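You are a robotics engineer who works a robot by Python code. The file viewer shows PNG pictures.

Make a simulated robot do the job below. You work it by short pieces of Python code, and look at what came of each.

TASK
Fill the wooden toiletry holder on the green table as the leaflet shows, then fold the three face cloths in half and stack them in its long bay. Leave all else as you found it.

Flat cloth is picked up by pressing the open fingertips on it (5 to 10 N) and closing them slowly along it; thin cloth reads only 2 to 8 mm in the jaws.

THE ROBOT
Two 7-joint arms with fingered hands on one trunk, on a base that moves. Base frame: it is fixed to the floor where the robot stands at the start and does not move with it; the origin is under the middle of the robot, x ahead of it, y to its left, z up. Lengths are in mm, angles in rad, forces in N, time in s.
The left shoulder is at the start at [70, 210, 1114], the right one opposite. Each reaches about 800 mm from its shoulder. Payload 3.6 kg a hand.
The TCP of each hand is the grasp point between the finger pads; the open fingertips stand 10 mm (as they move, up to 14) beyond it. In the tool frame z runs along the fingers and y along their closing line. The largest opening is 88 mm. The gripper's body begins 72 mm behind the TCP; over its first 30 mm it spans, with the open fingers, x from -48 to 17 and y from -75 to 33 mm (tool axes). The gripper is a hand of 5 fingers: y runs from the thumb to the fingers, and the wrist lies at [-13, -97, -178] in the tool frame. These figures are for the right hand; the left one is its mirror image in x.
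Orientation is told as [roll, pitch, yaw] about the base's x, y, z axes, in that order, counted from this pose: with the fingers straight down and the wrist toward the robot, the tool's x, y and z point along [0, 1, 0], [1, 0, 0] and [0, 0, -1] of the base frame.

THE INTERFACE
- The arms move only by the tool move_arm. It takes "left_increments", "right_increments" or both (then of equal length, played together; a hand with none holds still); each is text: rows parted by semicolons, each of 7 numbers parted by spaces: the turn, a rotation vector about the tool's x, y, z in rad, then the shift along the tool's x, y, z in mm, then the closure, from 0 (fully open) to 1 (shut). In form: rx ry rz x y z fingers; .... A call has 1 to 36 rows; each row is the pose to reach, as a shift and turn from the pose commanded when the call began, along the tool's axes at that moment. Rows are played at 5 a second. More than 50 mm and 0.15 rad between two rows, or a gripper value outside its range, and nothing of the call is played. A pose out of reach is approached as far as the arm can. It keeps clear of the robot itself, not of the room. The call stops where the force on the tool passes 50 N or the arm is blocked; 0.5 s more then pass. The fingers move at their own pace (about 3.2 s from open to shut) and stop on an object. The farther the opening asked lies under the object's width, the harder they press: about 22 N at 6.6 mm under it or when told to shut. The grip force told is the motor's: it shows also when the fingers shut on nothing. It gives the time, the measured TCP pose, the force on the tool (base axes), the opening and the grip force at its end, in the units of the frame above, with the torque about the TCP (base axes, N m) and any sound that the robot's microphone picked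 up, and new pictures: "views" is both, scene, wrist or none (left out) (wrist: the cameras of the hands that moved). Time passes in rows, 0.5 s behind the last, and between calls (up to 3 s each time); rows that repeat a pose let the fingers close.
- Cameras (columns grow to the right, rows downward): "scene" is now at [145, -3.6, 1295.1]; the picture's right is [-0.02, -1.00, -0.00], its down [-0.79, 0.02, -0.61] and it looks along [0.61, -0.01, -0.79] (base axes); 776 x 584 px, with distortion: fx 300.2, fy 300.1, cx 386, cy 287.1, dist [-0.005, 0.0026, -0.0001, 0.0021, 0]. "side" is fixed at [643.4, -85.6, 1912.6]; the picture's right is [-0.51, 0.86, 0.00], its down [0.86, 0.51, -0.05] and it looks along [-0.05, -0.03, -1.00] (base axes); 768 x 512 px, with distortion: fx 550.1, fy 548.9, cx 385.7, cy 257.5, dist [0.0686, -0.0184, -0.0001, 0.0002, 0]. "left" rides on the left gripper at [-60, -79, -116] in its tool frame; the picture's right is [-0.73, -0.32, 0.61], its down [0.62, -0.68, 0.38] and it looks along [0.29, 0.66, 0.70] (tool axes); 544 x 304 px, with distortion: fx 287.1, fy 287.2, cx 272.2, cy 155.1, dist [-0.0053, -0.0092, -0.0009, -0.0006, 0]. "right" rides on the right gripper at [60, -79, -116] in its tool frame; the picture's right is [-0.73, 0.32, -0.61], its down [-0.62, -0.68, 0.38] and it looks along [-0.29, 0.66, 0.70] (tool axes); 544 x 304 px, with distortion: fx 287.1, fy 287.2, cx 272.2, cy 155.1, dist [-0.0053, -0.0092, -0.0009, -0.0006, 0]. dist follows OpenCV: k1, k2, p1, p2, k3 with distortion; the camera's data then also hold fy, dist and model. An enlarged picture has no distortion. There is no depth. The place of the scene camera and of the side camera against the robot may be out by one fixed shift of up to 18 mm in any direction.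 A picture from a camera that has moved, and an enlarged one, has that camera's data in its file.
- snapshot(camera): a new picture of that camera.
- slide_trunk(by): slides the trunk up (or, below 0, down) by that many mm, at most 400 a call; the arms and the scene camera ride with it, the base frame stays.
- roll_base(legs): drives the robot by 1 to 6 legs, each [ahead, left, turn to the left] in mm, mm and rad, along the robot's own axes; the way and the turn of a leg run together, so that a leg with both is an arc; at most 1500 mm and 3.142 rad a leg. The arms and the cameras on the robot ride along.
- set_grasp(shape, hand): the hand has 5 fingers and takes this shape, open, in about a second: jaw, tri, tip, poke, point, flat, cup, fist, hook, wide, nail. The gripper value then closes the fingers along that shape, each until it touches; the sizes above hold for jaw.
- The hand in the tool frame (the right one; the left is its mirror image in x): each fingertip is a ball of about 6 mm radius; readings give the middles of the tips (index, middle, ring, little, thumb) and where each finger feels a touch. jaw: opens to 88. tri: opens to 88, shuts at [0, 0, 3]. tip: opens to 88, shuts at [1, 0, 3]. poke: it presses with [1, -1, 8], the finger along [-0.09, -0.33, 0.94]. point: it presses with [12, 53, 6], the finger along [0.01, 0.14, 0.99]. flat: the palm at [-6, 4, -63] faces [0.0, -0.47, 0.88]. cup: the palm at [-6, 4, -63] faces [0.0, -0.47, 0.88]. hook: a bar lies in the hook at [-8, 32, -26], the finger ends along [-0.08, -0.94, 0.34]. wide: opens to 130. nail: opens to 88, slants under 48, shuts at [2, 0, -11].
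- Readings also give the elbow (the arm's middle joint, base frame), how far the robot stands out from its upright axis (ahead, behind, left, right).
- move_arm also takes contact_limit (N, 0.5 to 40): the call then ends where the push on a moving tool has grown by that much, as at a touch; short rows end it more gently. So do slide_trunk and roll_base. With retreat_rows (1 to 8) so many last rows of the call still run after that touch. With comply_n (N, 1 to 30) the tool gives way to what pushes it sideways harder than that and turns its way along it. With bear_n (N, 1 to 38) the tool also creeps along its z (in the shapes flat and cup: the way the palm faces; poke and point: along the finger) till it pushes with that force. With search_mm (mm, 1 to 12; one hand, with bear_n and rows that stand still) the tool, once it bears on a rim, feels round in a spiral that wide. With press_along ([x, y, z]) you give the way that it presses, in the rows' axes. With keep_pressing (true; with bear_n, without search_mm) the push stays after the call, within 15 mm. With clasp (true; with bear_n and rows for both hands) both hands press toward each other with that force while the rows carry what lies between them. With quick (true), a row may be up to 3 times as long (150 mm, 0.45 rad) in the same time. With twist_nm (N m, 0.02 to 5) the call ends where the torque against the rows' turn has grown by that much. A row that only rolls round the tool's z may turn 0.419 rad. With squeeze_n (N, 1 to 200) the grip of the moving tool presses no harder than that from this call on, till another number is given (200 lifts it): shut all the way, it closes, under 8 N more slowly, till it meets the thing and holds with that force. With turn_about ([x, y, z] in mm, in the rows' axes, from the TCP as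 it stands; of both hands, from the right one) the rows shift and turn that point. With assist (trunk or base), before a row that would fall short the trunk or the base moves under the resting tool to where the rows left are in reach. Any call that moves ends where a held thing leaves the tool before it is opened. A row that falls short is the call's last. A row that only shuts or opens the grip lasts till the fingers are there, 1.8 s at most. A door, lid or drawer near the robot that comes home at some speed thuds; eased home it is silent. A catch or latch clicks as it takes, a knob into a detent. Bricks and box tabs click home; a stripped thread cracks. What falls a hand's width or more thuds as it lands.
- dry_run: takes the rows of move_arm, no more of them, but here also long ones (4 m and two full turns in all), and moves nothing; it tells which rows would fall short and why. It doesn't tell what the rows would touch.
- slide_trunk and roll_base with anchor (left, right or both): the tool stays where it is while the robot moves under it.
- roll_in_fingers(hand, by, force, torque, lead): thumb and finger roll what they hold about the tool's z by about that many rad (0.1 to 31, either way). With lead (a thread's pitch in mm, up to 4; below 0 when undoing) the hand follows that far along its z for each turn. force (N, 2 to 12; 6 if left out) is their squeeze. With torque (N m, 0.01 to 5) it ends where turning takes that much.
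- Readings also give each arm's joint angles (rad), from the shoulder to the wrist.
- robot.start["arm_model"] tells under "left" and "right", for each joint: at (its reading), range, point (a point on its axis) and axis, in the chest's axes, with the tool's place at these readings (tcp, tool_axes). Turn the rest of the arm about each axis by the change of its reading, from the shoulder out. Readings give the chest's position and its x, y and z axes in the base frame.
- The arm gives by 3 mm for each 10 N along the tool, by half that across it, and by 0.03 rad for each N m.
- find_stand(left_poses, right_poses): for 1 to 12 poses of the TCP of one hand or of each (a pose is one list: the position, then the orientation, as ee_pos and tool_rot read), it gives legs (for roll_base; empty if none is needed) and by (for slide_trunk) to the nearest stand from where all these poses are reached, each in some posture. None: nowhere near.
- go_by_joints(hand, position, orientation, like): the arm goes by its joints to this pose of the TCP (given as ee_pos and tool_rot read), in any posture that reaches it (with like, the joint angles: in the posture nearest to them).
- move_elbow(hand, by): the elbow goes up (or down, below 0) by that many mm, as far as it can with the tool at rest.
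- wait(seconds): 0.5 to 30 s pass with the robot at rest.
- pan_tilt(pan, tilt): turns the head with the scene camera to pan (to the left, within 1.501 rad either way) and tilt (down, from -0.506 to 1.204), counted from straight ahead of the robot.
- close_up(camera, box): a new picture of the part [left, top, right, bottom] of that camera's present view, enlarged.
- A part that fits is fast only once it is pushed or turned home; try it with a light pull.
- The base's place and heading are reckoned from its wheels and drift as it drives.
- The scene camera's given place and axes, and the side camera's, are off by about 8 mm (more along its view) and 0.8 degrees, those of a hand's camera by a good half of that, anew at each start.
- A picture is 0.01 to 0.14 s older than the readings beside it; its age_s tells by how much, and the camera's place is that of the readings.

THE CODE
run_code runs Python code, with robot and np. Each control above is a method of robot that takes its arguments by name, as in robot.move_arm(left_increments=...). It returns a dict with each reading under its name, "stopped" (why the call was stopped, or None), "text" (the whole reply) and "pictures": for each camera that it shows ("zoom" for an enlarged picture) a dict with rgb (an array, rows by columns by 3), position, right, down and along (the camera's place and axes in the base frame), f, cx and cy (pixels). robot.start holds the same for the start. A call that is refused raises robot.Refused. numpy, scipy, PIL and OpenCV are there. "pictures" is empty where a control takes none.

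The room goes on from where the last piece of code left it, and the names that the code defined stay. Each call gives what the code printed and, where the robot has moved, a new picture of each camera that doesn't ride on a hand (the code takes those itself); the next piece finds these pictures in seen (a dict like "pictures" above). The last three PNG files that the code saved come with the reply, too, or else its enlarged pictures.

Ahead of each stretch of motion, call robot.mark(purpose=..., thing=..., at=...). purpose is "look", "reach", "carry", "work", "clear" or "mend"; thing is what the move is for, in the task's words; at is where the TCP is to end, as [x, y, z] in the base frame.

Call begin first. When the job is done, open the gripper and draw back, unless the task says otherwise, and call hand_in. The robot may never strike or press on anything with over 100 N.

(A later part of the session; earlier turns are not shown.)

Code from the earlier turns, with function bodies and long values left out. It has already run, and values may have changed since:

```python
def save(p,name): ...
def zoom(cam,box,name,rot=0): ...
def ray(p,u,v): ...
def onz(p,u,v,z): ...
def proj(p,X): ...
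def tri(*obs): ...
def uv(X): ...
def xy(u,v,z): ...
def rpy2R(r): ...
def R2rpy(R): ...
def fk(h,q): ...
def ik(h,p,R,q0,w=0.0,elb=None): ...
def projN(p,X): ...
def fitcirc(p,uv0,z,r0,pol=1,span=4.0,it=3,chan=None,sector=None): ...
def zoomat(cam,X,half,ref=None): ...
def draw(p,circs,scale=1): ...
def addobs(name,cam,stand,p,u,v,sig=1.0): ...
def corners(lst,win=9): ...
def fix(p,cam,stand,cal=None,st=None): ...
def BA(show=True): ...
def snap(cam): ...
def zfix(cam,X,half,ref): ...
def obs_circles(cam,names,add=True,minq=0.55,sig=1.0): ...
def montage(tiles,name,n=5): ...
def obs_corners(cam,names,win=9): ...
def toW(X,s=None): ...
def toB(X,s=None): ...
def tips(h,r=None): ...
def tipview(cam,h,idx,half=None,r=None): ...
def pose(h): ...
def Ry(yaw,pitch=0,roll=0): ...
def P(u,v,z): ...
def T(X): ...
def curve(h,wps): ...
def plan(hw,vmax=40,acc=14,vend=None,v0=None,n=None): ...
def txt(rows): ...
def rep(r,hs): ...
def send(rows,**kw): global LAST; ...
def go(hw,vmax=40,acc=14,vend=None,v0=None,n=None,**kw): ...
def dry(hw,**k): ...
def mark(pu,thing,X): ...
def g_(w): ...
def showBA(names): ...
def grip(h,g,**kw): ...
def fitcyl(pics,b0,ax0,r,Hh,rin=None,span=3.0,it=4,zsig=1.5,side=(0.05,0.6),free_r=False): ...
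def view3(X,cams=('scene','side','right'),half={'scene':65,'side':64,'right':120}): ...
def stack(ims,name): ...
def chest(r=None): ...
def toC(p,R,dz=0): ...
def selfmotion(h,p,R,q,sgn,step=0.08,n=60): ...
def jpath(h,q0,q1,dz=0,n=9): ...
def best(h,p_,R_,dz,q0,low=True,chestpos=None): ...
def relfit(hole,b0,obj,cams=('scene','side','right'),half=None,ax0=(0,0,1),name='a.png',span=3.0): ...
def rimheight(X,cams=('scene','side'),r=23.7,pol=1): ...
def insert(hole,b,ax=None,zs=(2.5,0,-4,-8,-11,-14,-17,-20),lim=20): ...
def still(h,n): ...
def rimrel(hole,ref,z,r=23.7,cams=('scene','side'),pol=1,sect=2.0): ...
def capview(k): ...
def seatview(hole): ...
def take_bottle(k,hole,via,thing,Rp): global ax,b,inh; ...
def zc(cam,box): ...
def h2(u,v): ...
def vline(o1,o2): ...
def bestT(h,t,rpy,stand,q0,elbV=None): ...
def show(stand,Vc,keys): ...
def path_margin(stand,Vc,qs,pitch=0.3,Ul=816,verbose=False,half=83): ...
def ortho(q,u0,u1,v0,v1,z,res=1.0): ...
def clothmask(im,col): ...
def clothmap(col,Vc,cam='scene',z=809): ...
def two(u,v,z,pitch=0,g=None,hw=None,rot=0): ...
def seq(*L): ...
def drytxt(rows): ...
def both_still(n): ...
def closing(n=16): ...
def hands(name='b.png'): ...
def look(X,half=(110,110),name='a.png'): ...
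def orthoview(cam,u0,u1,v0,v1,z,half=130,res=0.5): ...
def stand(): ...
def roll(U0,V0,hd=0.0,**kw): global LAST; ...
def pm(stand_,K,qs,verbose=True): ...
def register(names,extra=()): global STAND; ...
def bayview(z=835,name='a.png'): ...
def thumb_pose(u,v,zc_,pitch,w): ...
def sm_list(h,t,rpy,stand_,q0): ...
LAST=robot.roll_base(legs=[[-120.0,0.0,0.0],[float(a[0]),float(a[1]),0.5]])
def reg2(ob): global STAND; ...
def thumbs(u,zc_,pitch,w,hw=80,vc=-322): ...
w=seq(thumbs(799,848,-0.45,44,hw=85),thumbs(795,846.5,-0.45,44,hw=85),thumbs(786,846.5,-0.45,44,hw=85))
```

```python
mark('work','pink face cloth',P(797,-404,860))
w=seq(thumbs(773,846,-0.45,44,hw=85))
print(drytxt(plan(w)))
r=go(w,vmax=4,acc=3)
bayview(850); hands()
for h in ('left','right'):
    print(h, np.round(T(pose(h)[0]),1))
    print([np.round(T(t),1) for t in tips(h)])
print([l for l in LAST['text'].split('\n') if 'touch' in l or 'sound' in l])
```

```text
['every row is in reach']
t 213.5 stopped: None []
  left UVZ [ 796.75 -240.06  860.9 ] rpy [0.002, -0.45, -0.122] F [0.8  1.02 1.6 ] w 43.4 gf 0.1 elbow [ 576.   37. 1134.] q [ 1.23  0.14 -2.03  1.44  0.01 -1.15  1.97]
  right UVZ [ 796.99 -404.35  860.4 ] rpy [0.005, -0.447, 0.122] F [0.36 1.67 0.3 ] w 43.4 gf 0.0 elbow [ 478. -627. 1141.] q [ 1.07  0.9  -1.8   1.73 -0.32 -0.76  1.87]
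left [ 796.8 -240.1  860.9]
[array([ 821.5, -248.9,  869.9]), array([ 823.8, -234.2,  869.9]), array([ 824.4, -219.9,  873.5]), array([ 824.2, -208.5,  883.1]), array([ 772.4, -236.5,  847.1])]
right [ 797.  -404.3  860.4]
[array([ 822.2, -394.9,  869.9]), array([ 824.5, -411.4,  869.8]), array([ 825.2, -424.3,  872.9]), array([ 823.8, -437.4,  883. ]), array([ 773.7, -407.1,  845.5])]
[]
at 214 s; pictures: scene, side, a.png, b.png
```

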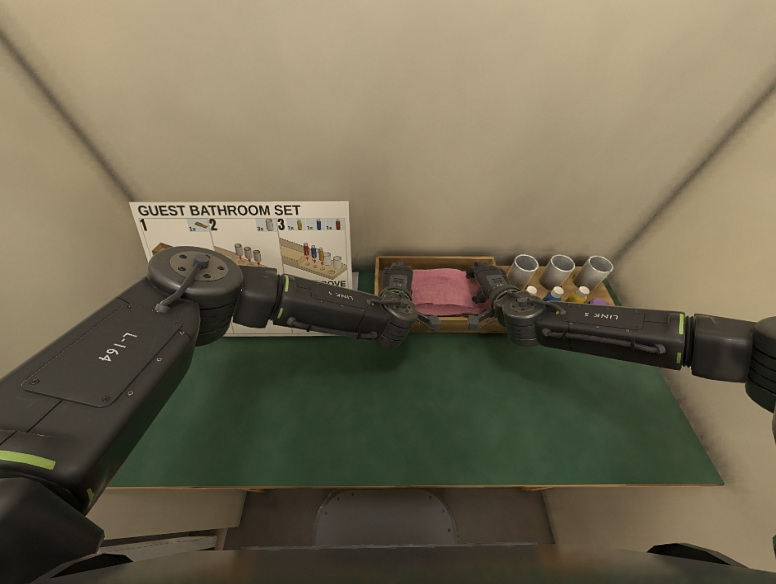

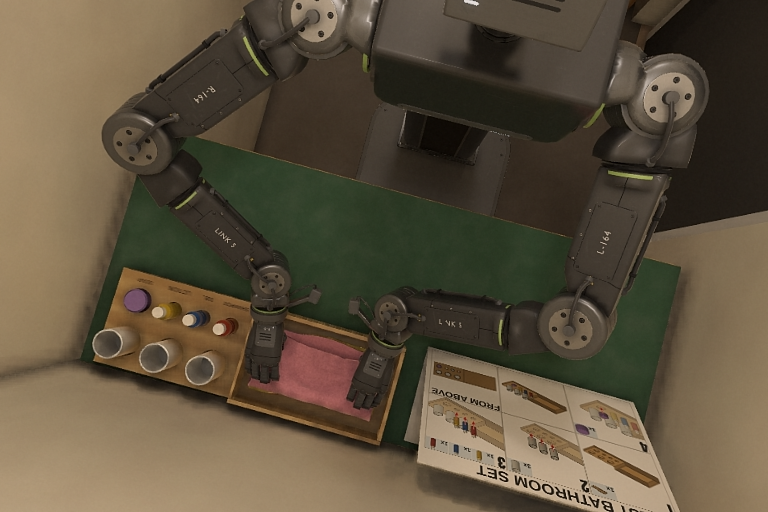

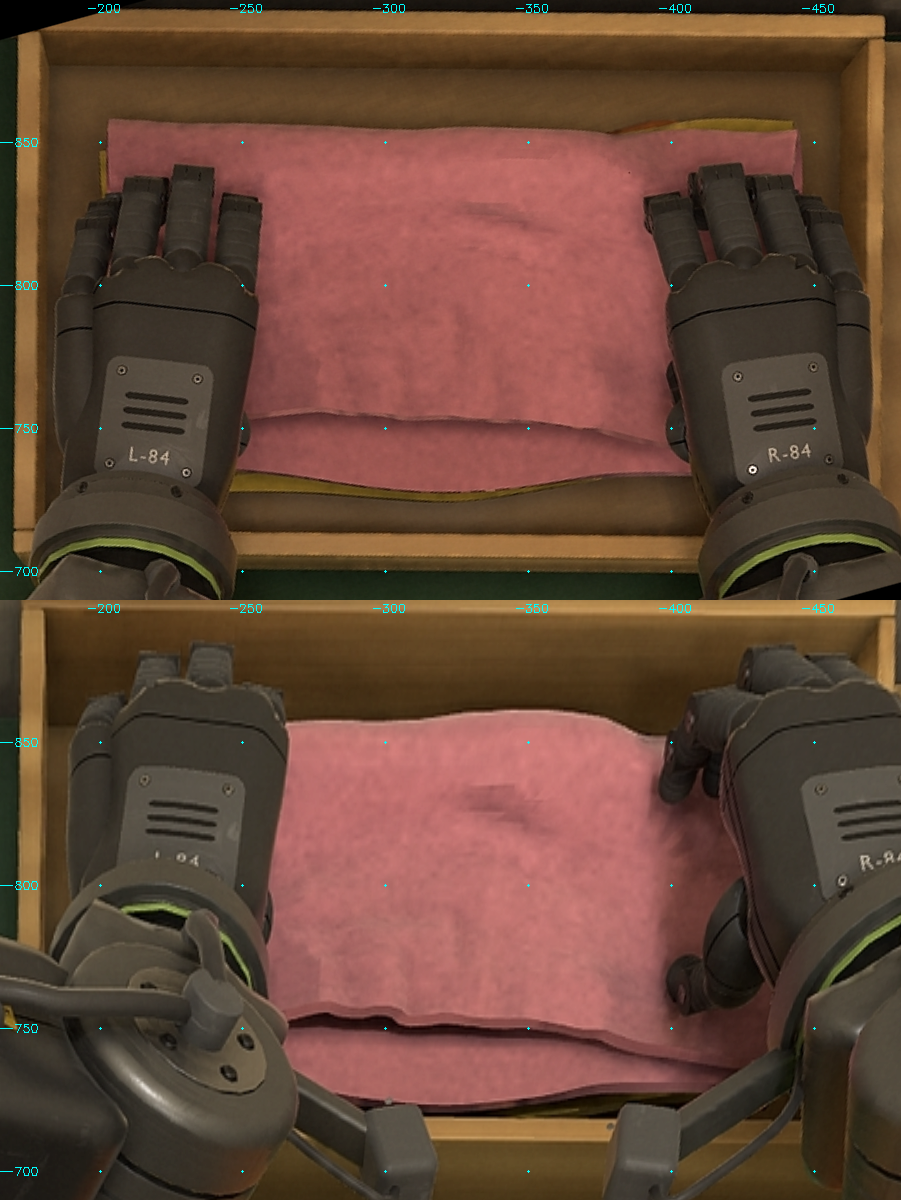

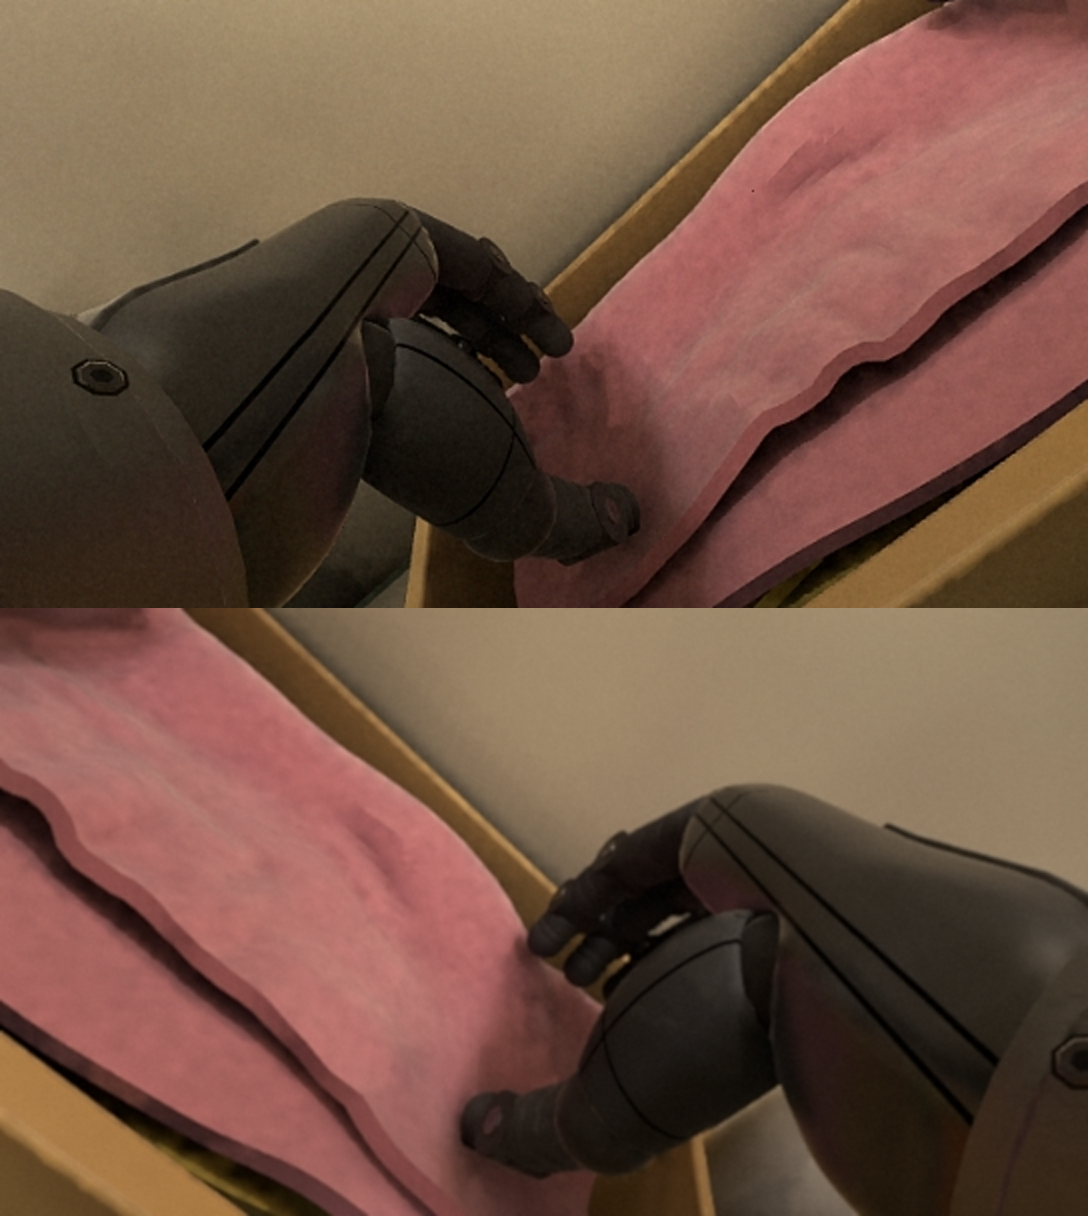

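```python
mark('work','pink face cloth',P(784,-240,856))
def lr(ul,zl,ur,zr):
    a=thumbs(ul,zl,-0.45,44,hw=85); b=thumbs(ur,zr,-0.45,44,hw=85)
    return {'left':a['left'],'right':b['right']}
w=seq(lr(772,842,773,846),lr(760,841.5,770,846))
print(drytxt(plan(w)))
r=go(w,vmax=4,acc=3)
bayview(850); hands()
for h in ('left','right'):
    print(h, np.round(T(pose(h)[0]),1))
    print([np.round(T(t),1) for t in tips(h)])
print([l for l in LAST['text'].split('\n') if 'touch' in l or 'sound' in l])
```

```text
['every row is in reach']
t 215.1 stopped: None []
  left UVZ [ 784.13 -240.33  856.  ] rpy [-0.007, -0.45, -0.119] F [1.06 1.58 2.2 ] w 43.4 gf 0.1 elbow [ 574.   39. 1128.] q [ 1.21  0.15 -2.03  1.48 -0.02 -1.18  1.98]
  right UVZ [ 793.87 -404.01  860.5 ] rpy [-0.005, -0.454, 0.127] F [0.35 1.25 0.8 ] w 43.8 gf 0.1 elbow [ 477. -628. 1140.] q [ 1.06  0.91 -1.8   1.74 -0.33 -0.78  1.87]
left [ 784.1 -240.3  856. ]
[array([ 808.9, -249.2,  865.1]), array([ 811.2, -234.4,  864.9]), array([ 811.8, -220.1,  868.4]), array([ 811.6, -208.6,  878. ]), array([ 759.7, -236.8,  842.2])]
right [ 793.9 -404.   860.5]
[array([ 819. , -394.5,  870.1]), array([ 821.3, -411. ,  870.2]), array([ 822. , -423.8,  873.4]), array([ 820.5, -436.9,  883.6]), array([ 769.1, -406.6,  845.8])]
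[]
at 215 s; pictures: scene, side, a.png, b.png
```

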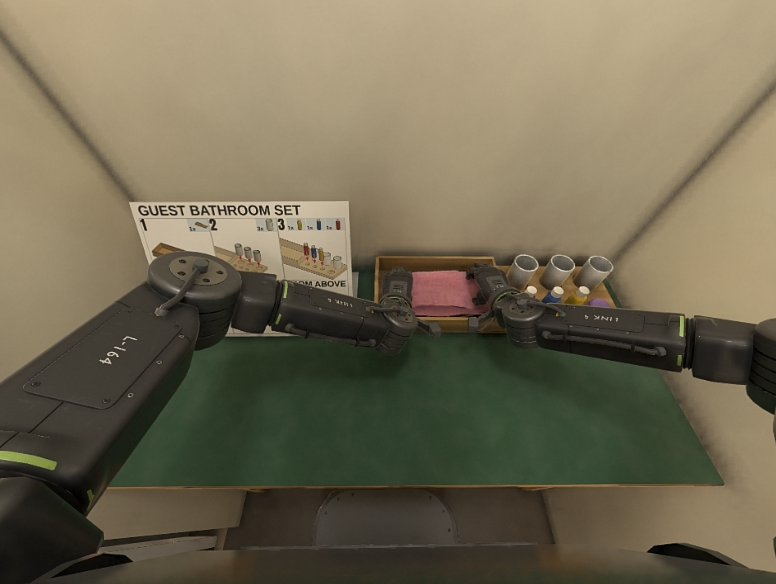

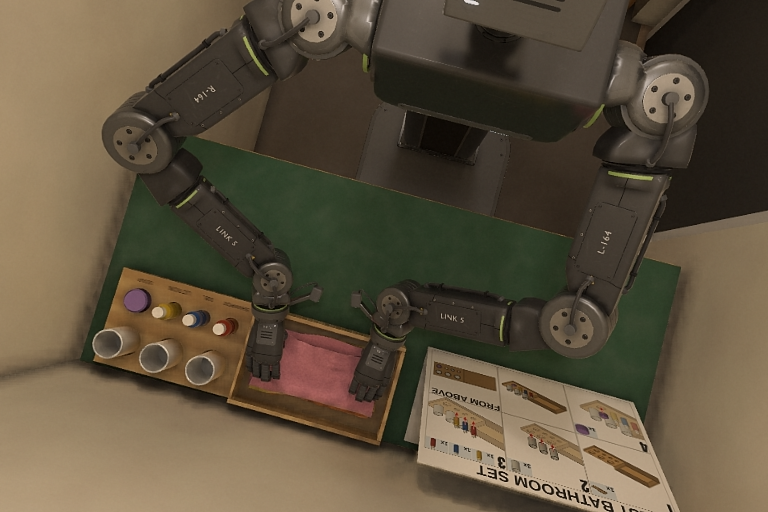

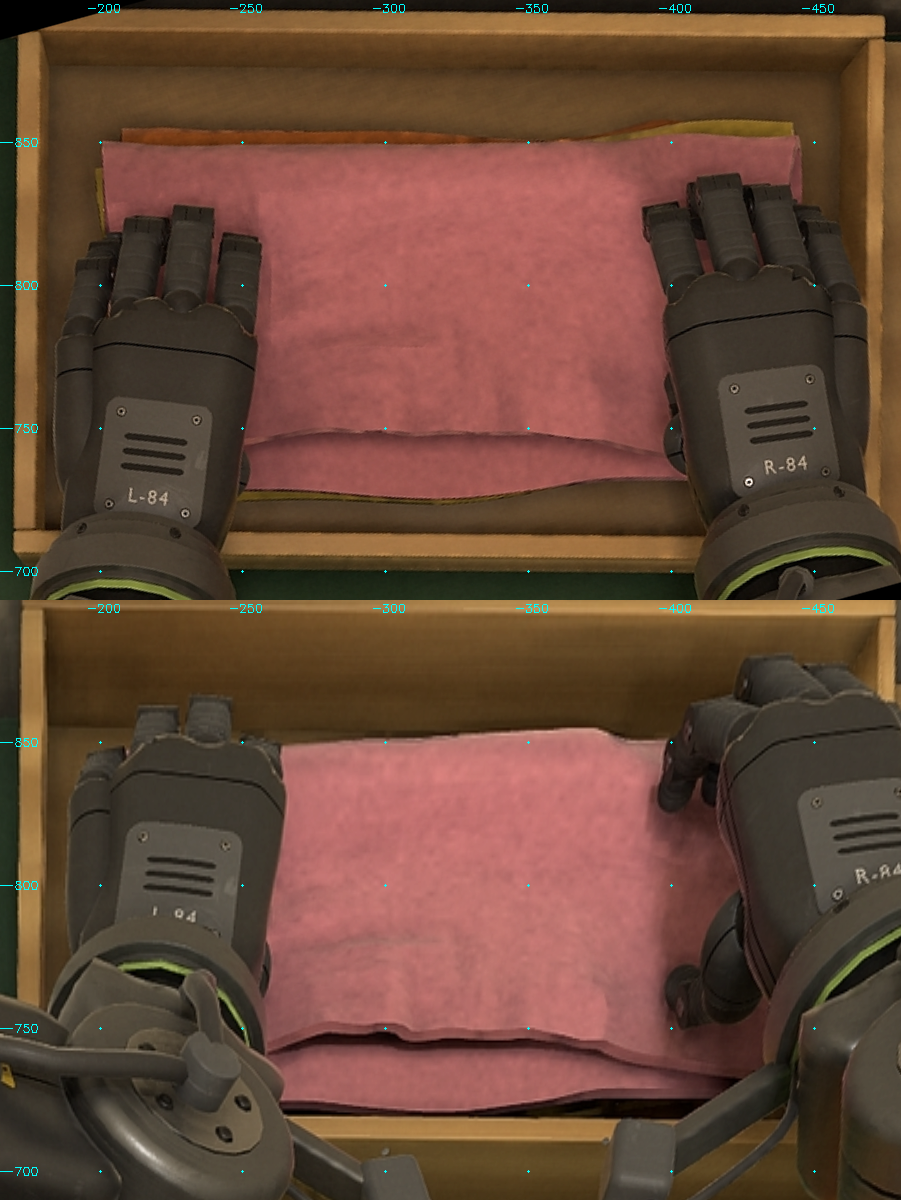

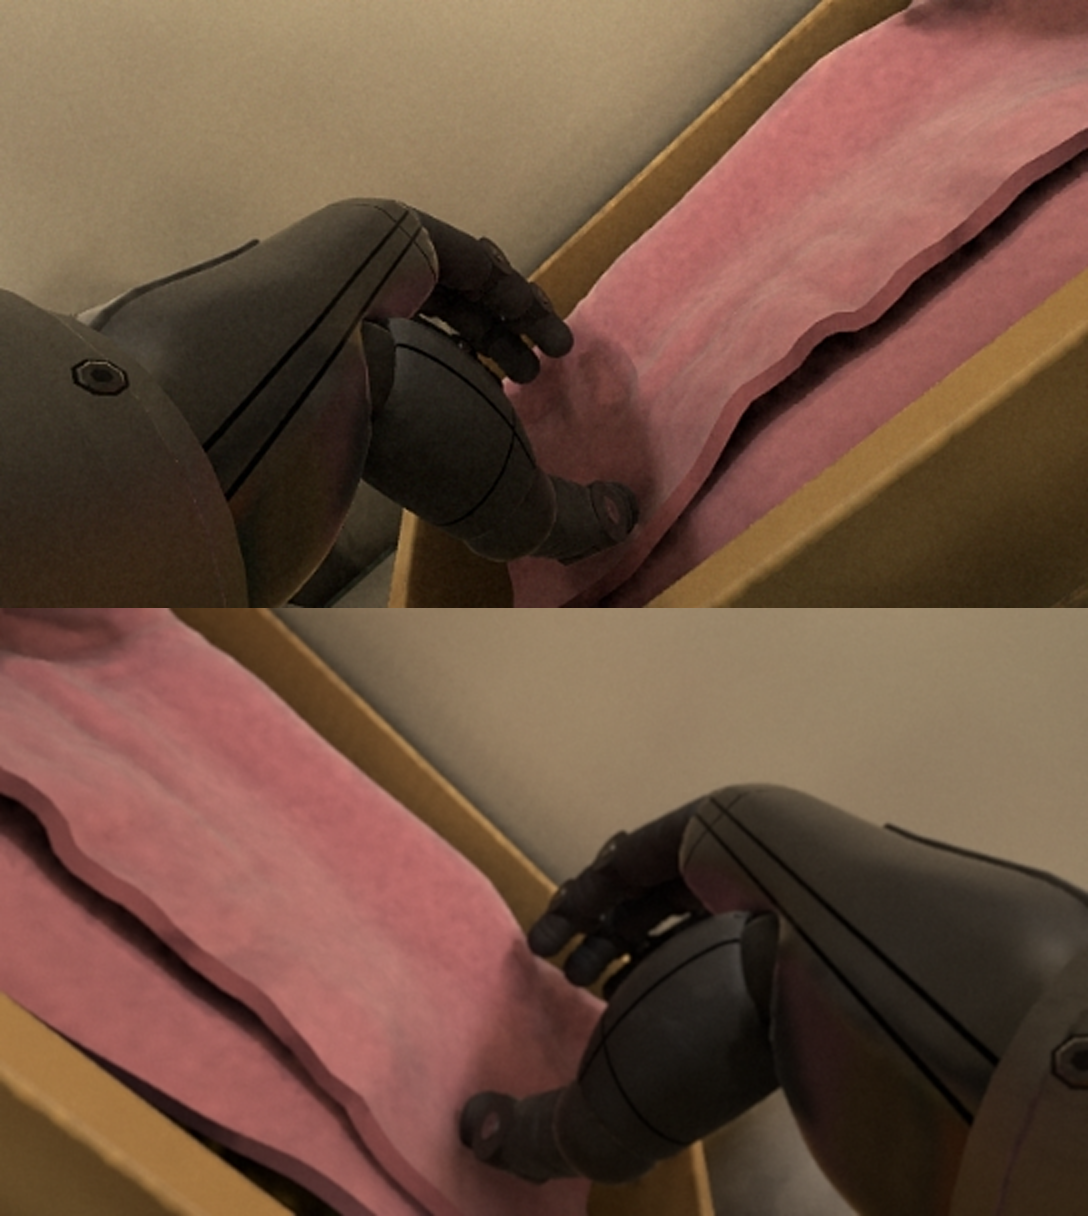

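```python
import inspect
Rr=pose('right')[1]
a1=lr(760,860,769,864)
a2={'left':thumbs(782,868,-0.45,44,hw=72)['left'],'right':[(P(775,-410,915),thumbs(770,846,-0.45,44,hw=85)['right'][0][1],g_(55))]}
a3={'left':thumbs(800,866,-0.45,44,hw=42)['left'],'right':[(P(715,-425,950),thumbs(770,846,-0.45,44,hw=85)['right'][0][1],g_(75))]}
a4={'left':thumbs(806,859,-0.45,44,hw=30)['left'],'right':[(P(640,-450,965),thumbs(770,846,-0.45,44,hw=85)['right'][0][1],0.0)]}
print(type(a1['left']),a1['left'])
w=seq(a1,a2,a3,a4)
for h in w:
    for x in w[h]: print(h,np.round(T(x[0]),1),x[2])
print(drytxt(plan(w)))
```

```text
<class 'tuple'> (array([817.51, -20.82, 874.43]), array([[-0.15,  0.89,  0.43],
       [ 0.99,  0.13,  0.06],
       [-0.  ,  0.43, -0.9 ]]), 0.5)
left [ 784.  -239.9  874.4] 0.5
left [ 806.  -252.9  882.4] 0.5
left [ 824.  -282.9  880.4] 0.5
left [ 830.  -294.9  873.4] 0.5
right [ 793.  -404.1  878.4] 0.5
Traceback (most recent call last):
  File "code89", line 10, in <module>
    for x in w[h]: print(h,np.round(T(x[0]),1),x[2])
                                    ~^^^^^^
  File "code14", line 12, in T
    def T(X): return uv(toW(X))
                        ~~~^^^
  File "code12", line 16, in toW
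    s=ST[STAND if s is None else s]; return Rot.from_euler('z',s[2]).apply(np.array(X,float))+[s[0],s[1],0]
                                                                           ~~~~~~~~^^^^^^^^^
ValueError: setting an array element with a sequence. The requested array has an inhomogeneous shape after 1 dimensions. The detected shape was (3,) + inhomogeneous part.
at 215 s; pictures: none, as the robot has not moved
```

```python
RR=thumbs(770,846,-0.45,44,hw=85)['right'][1]
a1=lr(760,860,769,864)
a2={'left':thumbs(782,868,-0.45,44,hw=72)['left'],'right':(P(775,-410,915),RR,g_(55))}
a3={'left':thumbs(800,866,-0.45,44,hw=42)['left'],'right':(P(715,-425,950),RR,g_(75))}
a4={'left':thumbs(806,860,-0.45,44,hw=30)['left'],'right':(P(640,-450,965),RR,0.0)}
w=seq(a1,a2,a3,a4)
for h in w:
    for x in w[h]: print(h,np.round(T(x[0]),1),x[2])
d=drytxt(plan(w)); print(d)
if d==['every row is in reach']:
    mark('reach','pink face cloth',P(830,-295,874))
    r=go(w,vmax=30,acc=10)
    bayview(850); hands()
    print([np.round(T(t),1) for t in tips('left')])
    print([l for l in LAST['text'].split('\n') if 'touch' in l or 'sound' in l])
```

```text
left [ 784.  -239.9  874.4] 0.5
left [ 806.  -252.9  882.4] 0.5
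left [ 824.  -282.9  880.4] 0.5
left [ 830.  -294.9  874.4] 0.5
right [ 793.  -404.1  878.4] 0.5
right [ 775. -410.  915.] 0.375
right [ 715. -425.  950.] 0.1477272727272727
right [ 640. -450.  965.] 0.0
['every row is in reach']
t 218.5 stopped: None []
  left UVZ [ 829.71 -294.28  874.1 ] rpy [0.003, -0.448, -0.122] F [0.14 1.62 1.6 ] w 43.8 gf 0.1 elbow [ 570.  -15. 1121.] q [ 1.18 -0.02 -1.89  1.17  0.05 -1.05  1.81]
  right UVZ [ 639.7  -449.11  965.  ] rpy [-0.003, -0.452, 0.119] F [-0.22  1.82  0.4 ] w 85.4 gf 0.0 elbow [ 346. -707. 1214.] q [ 1.09  1.47 -1.84  2.46 -0.35 -0.93  1.73]
[array([ 854.5, -303.1,  883.1]), array([ 856.7, -288.4,  883. ]), array([ 857.4, -274.1,  886.7]), array([ 857.1, -262.7,  896.3]), array([ 805.3, -290.7,  860.4])]
[]
at 218 s; pictures: scene, side, a.png, b.png
```

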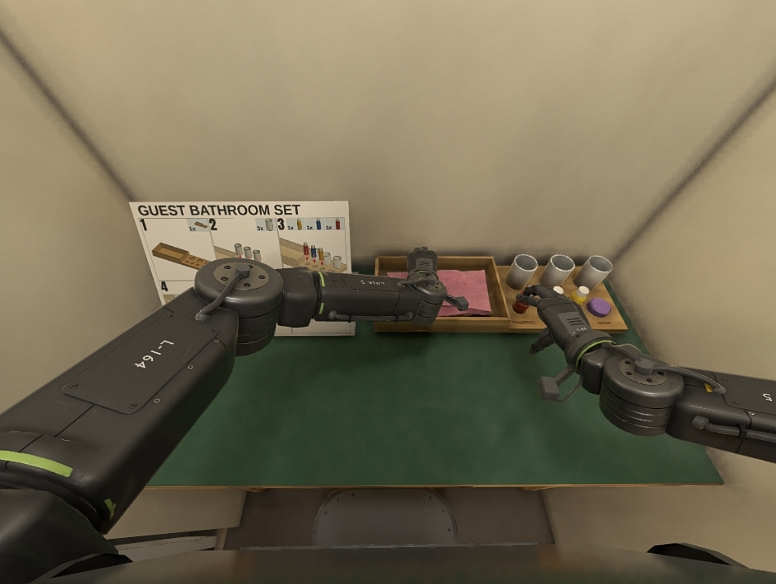

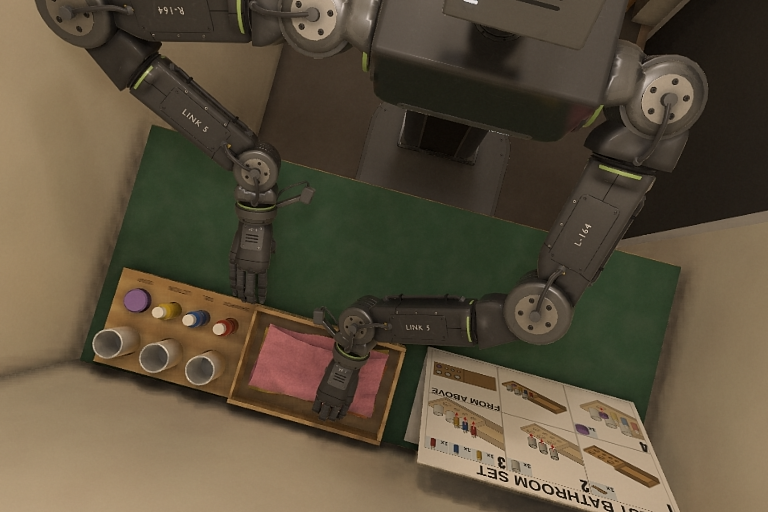

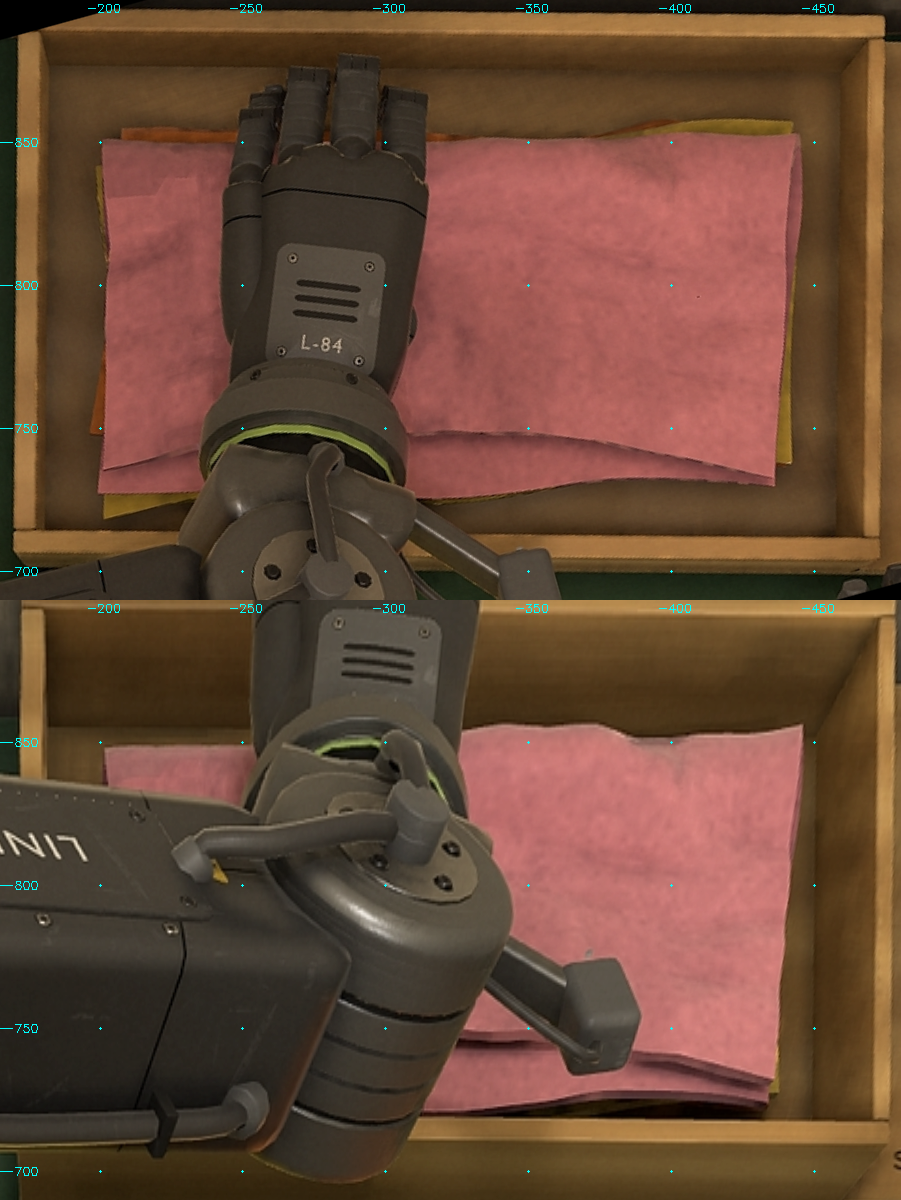

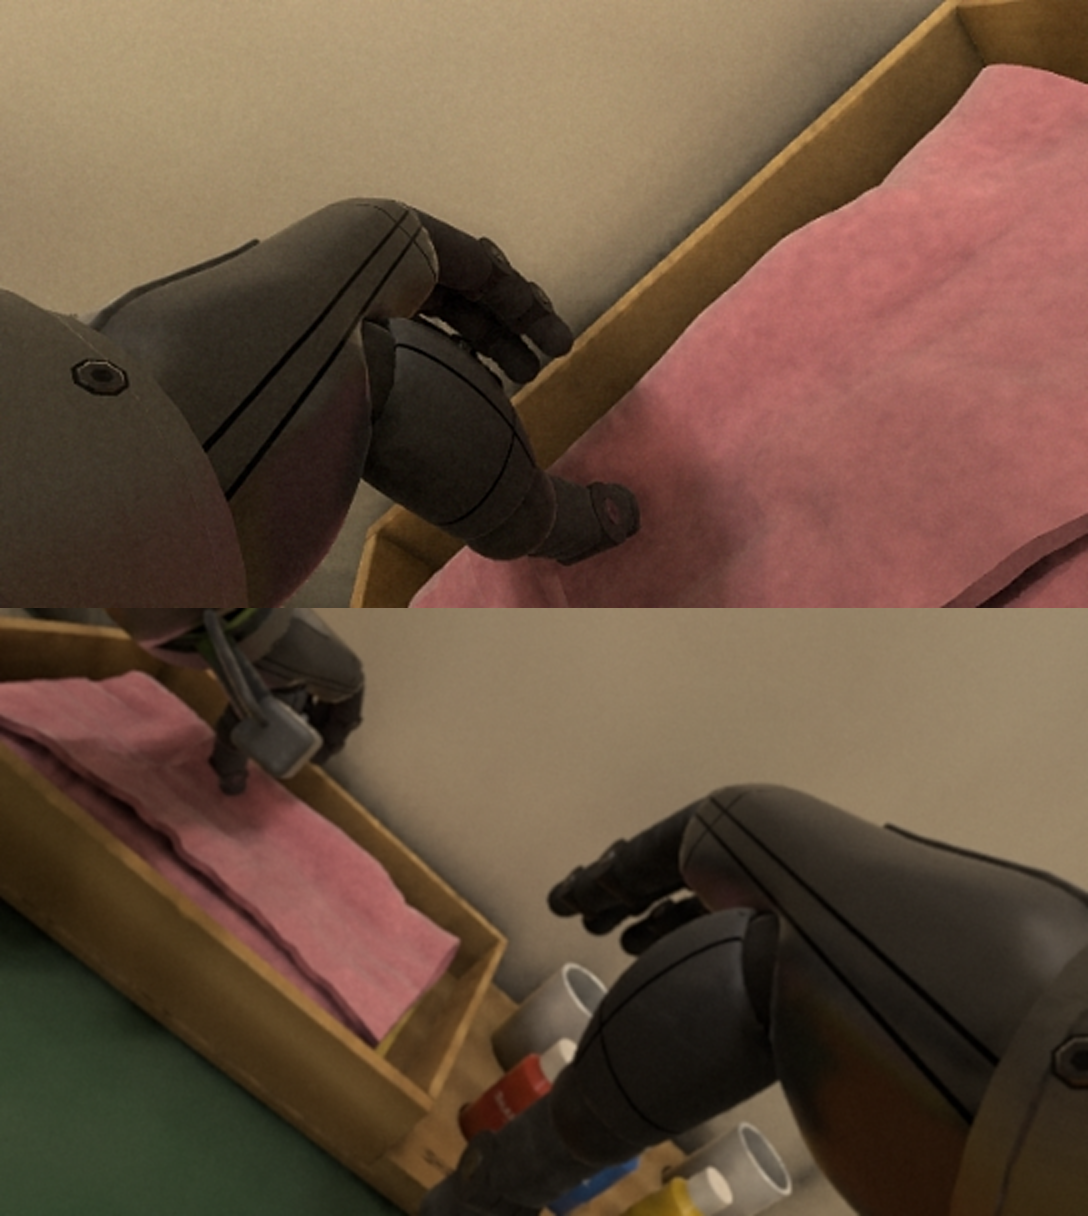

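```python
mark('work','pink face cloth',P(812,-309,861))
L=lambda u,z,hw:{'left':thumbs(u,z,-0.45,44,hw=hw)['left']}
w=seq(L(804,849,17),L(801,846.5,16),L(788,846.5,16))
d=drytxt(plan(w)); print(d)
if d==['every row is in reach']:
    r=go(w,vmax=6,acc=3)
    bayview(850); hands()
    print([np.round(T(t),1) for t in tips('left')])
    print([l for l in LAST['text'].split('\n') if 'touch' in l or 'sound' in l])
```

```text
Traceback (most recent call last):
  File "code91", line 3, in <module>
    w=seq(L(804,849,17),L(801,846.5,16),L(788,846.5,16))
  File "code54", line 29, in seq
    def seq(*L): return {h:[x[h] for x in L] for h in('left','right')}
                            ~^^^
KeyError: 'right'
at 218 s; pictures: none, as the robot has not moved
```

```python
LL=lambda u,z,hw:thumbs(u,z,-0.45,44,hw=hw)['left']
w={'left':[LL(804,849,17),LL(801,846.5,16),LL(788,846.5,16)]}
d=drytxt(plan(w)); print(d)
if d==['every row is in reach']:
    r=go(w,vmax=6,acc=3)
    bayview(850); hands()
    print([np.round(T(t),1) for t in tips('left')])
    print([l for l in LAST['text'].split('\n') if 'touch' in l or 'sound' in l])
```

```text
['every row is in reach']
t 220.3 stopped: None []
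  left UVZ [ 812.34 -309.64  861.1 ] rpy [0.004, -0.449, -0.124] F [0.44 1.23 1.5 ] w 43.8 gf 0.1 elbow [ 546.  -19. 1079.] q [ 1.   -0.03 -1.68  1.15 -0.12 -1.08  1.67]
[array([ 837.1, -318.6,  870.1]), array([ 839.4, -303.8,  870.1]), array([ 840.1, -289.5,  873.7]), array([ 839.8, -278.1,  883.4]), array([ 787.9, -306. ,  847.3])]
[]
at 220 s; pictures: scene, side, a.png, b.png
```

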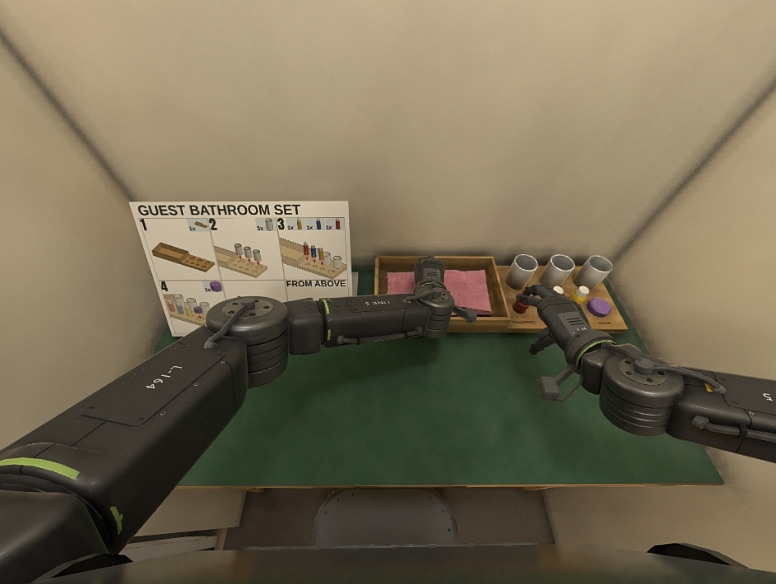

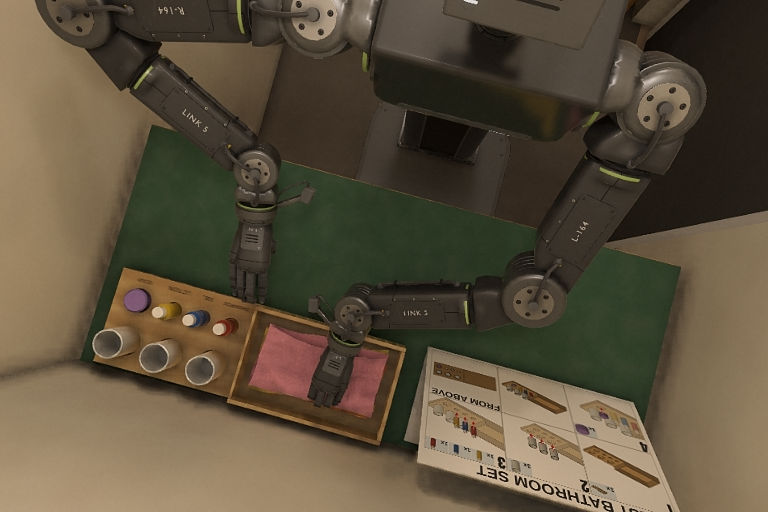

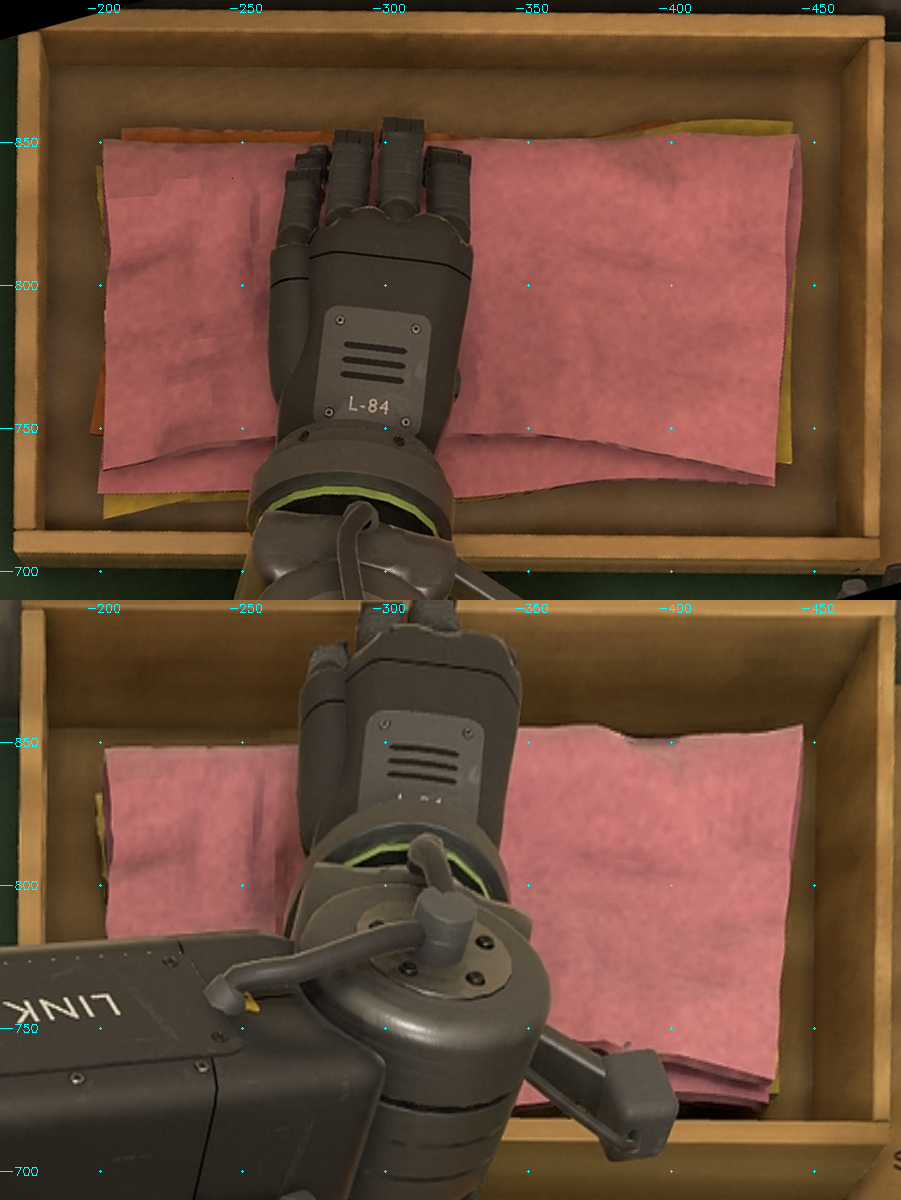

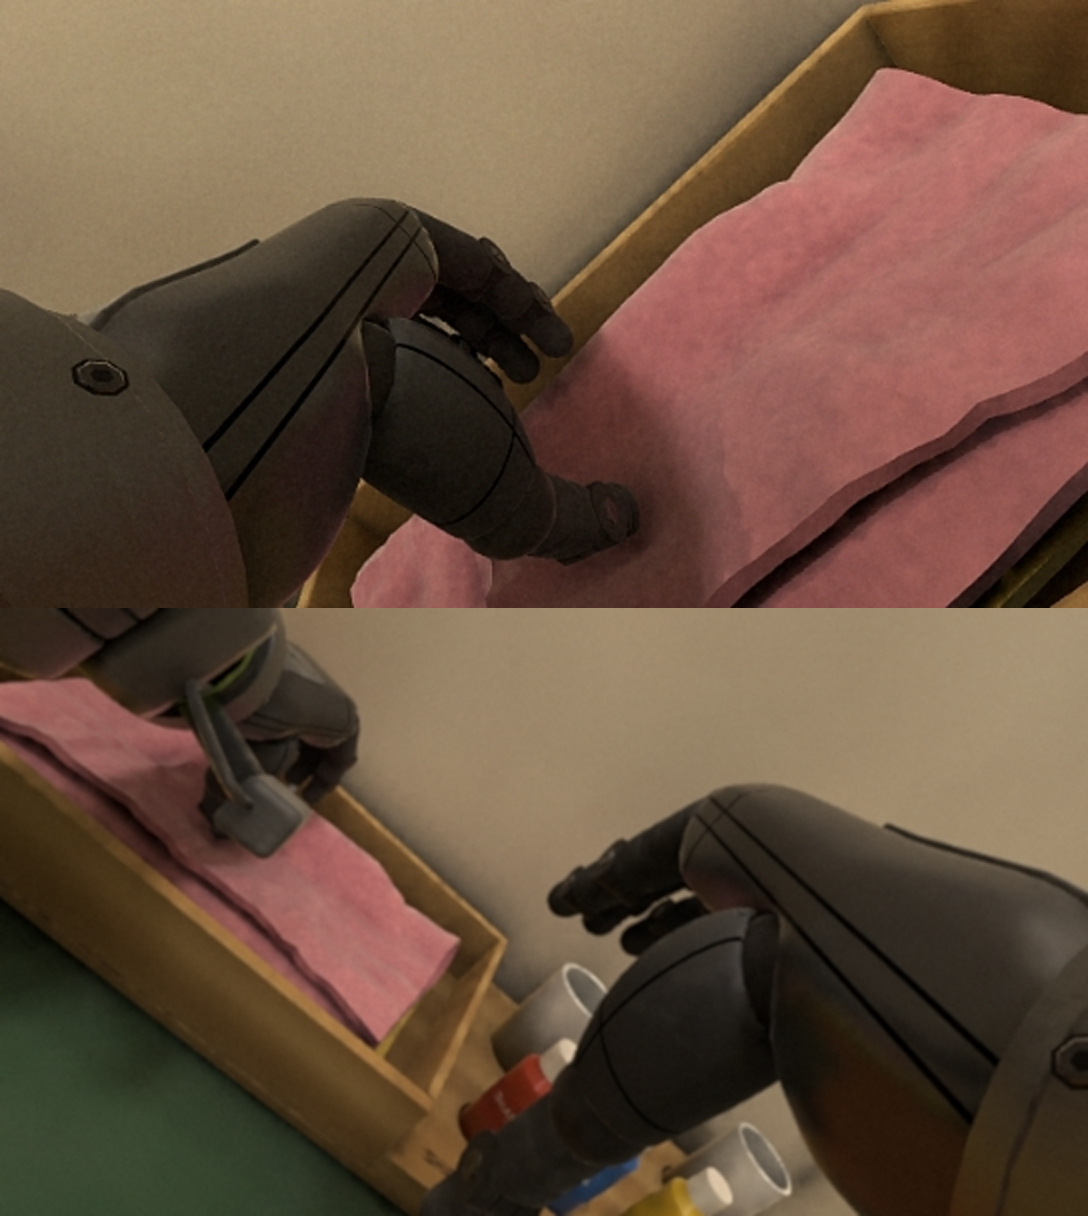

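```python
mark('work','pink face cloth',P(798,-309,858))
w={'left':[LL(787,844,16),LL(774,843.7,16)]}
d=drytxt(plan(w)); print(d)
if d==['every row is in reach']:
    r=go(w,vmax=4,acc=3)
    bayview(850); hands()
    print([np.round(T(t),1) for t in tips('left')])
    print([l for l in LAST['text'].split('\n') if 'touch' in l or 'sound' in l])
```

```text
['every row is in reach']
t 221.9 stopped: None []
  left UVZ [ 797.81 -308.15  858.1 ] rpy [-0.005, -0.448, -0.11] F [1.07 1.26 1.9 ] w 43.8 gf 0.1 elbow [ 543.  -13. 1073.] q [ 0.97 -0.01 -1.68  1.22 -0.14 -1.13  1.68]
[array([ 822.6, -316.7,  867.1]), array([ 824.8, -302. ,  867. ]), array([ 825.3, -287.7,  870.5]), array([ 825. , -276.2,  880.1]), array([ 773.8, -306.9,  843.9])]
[]
at 222 s; pictures: scene, side, a.png, b.png
```

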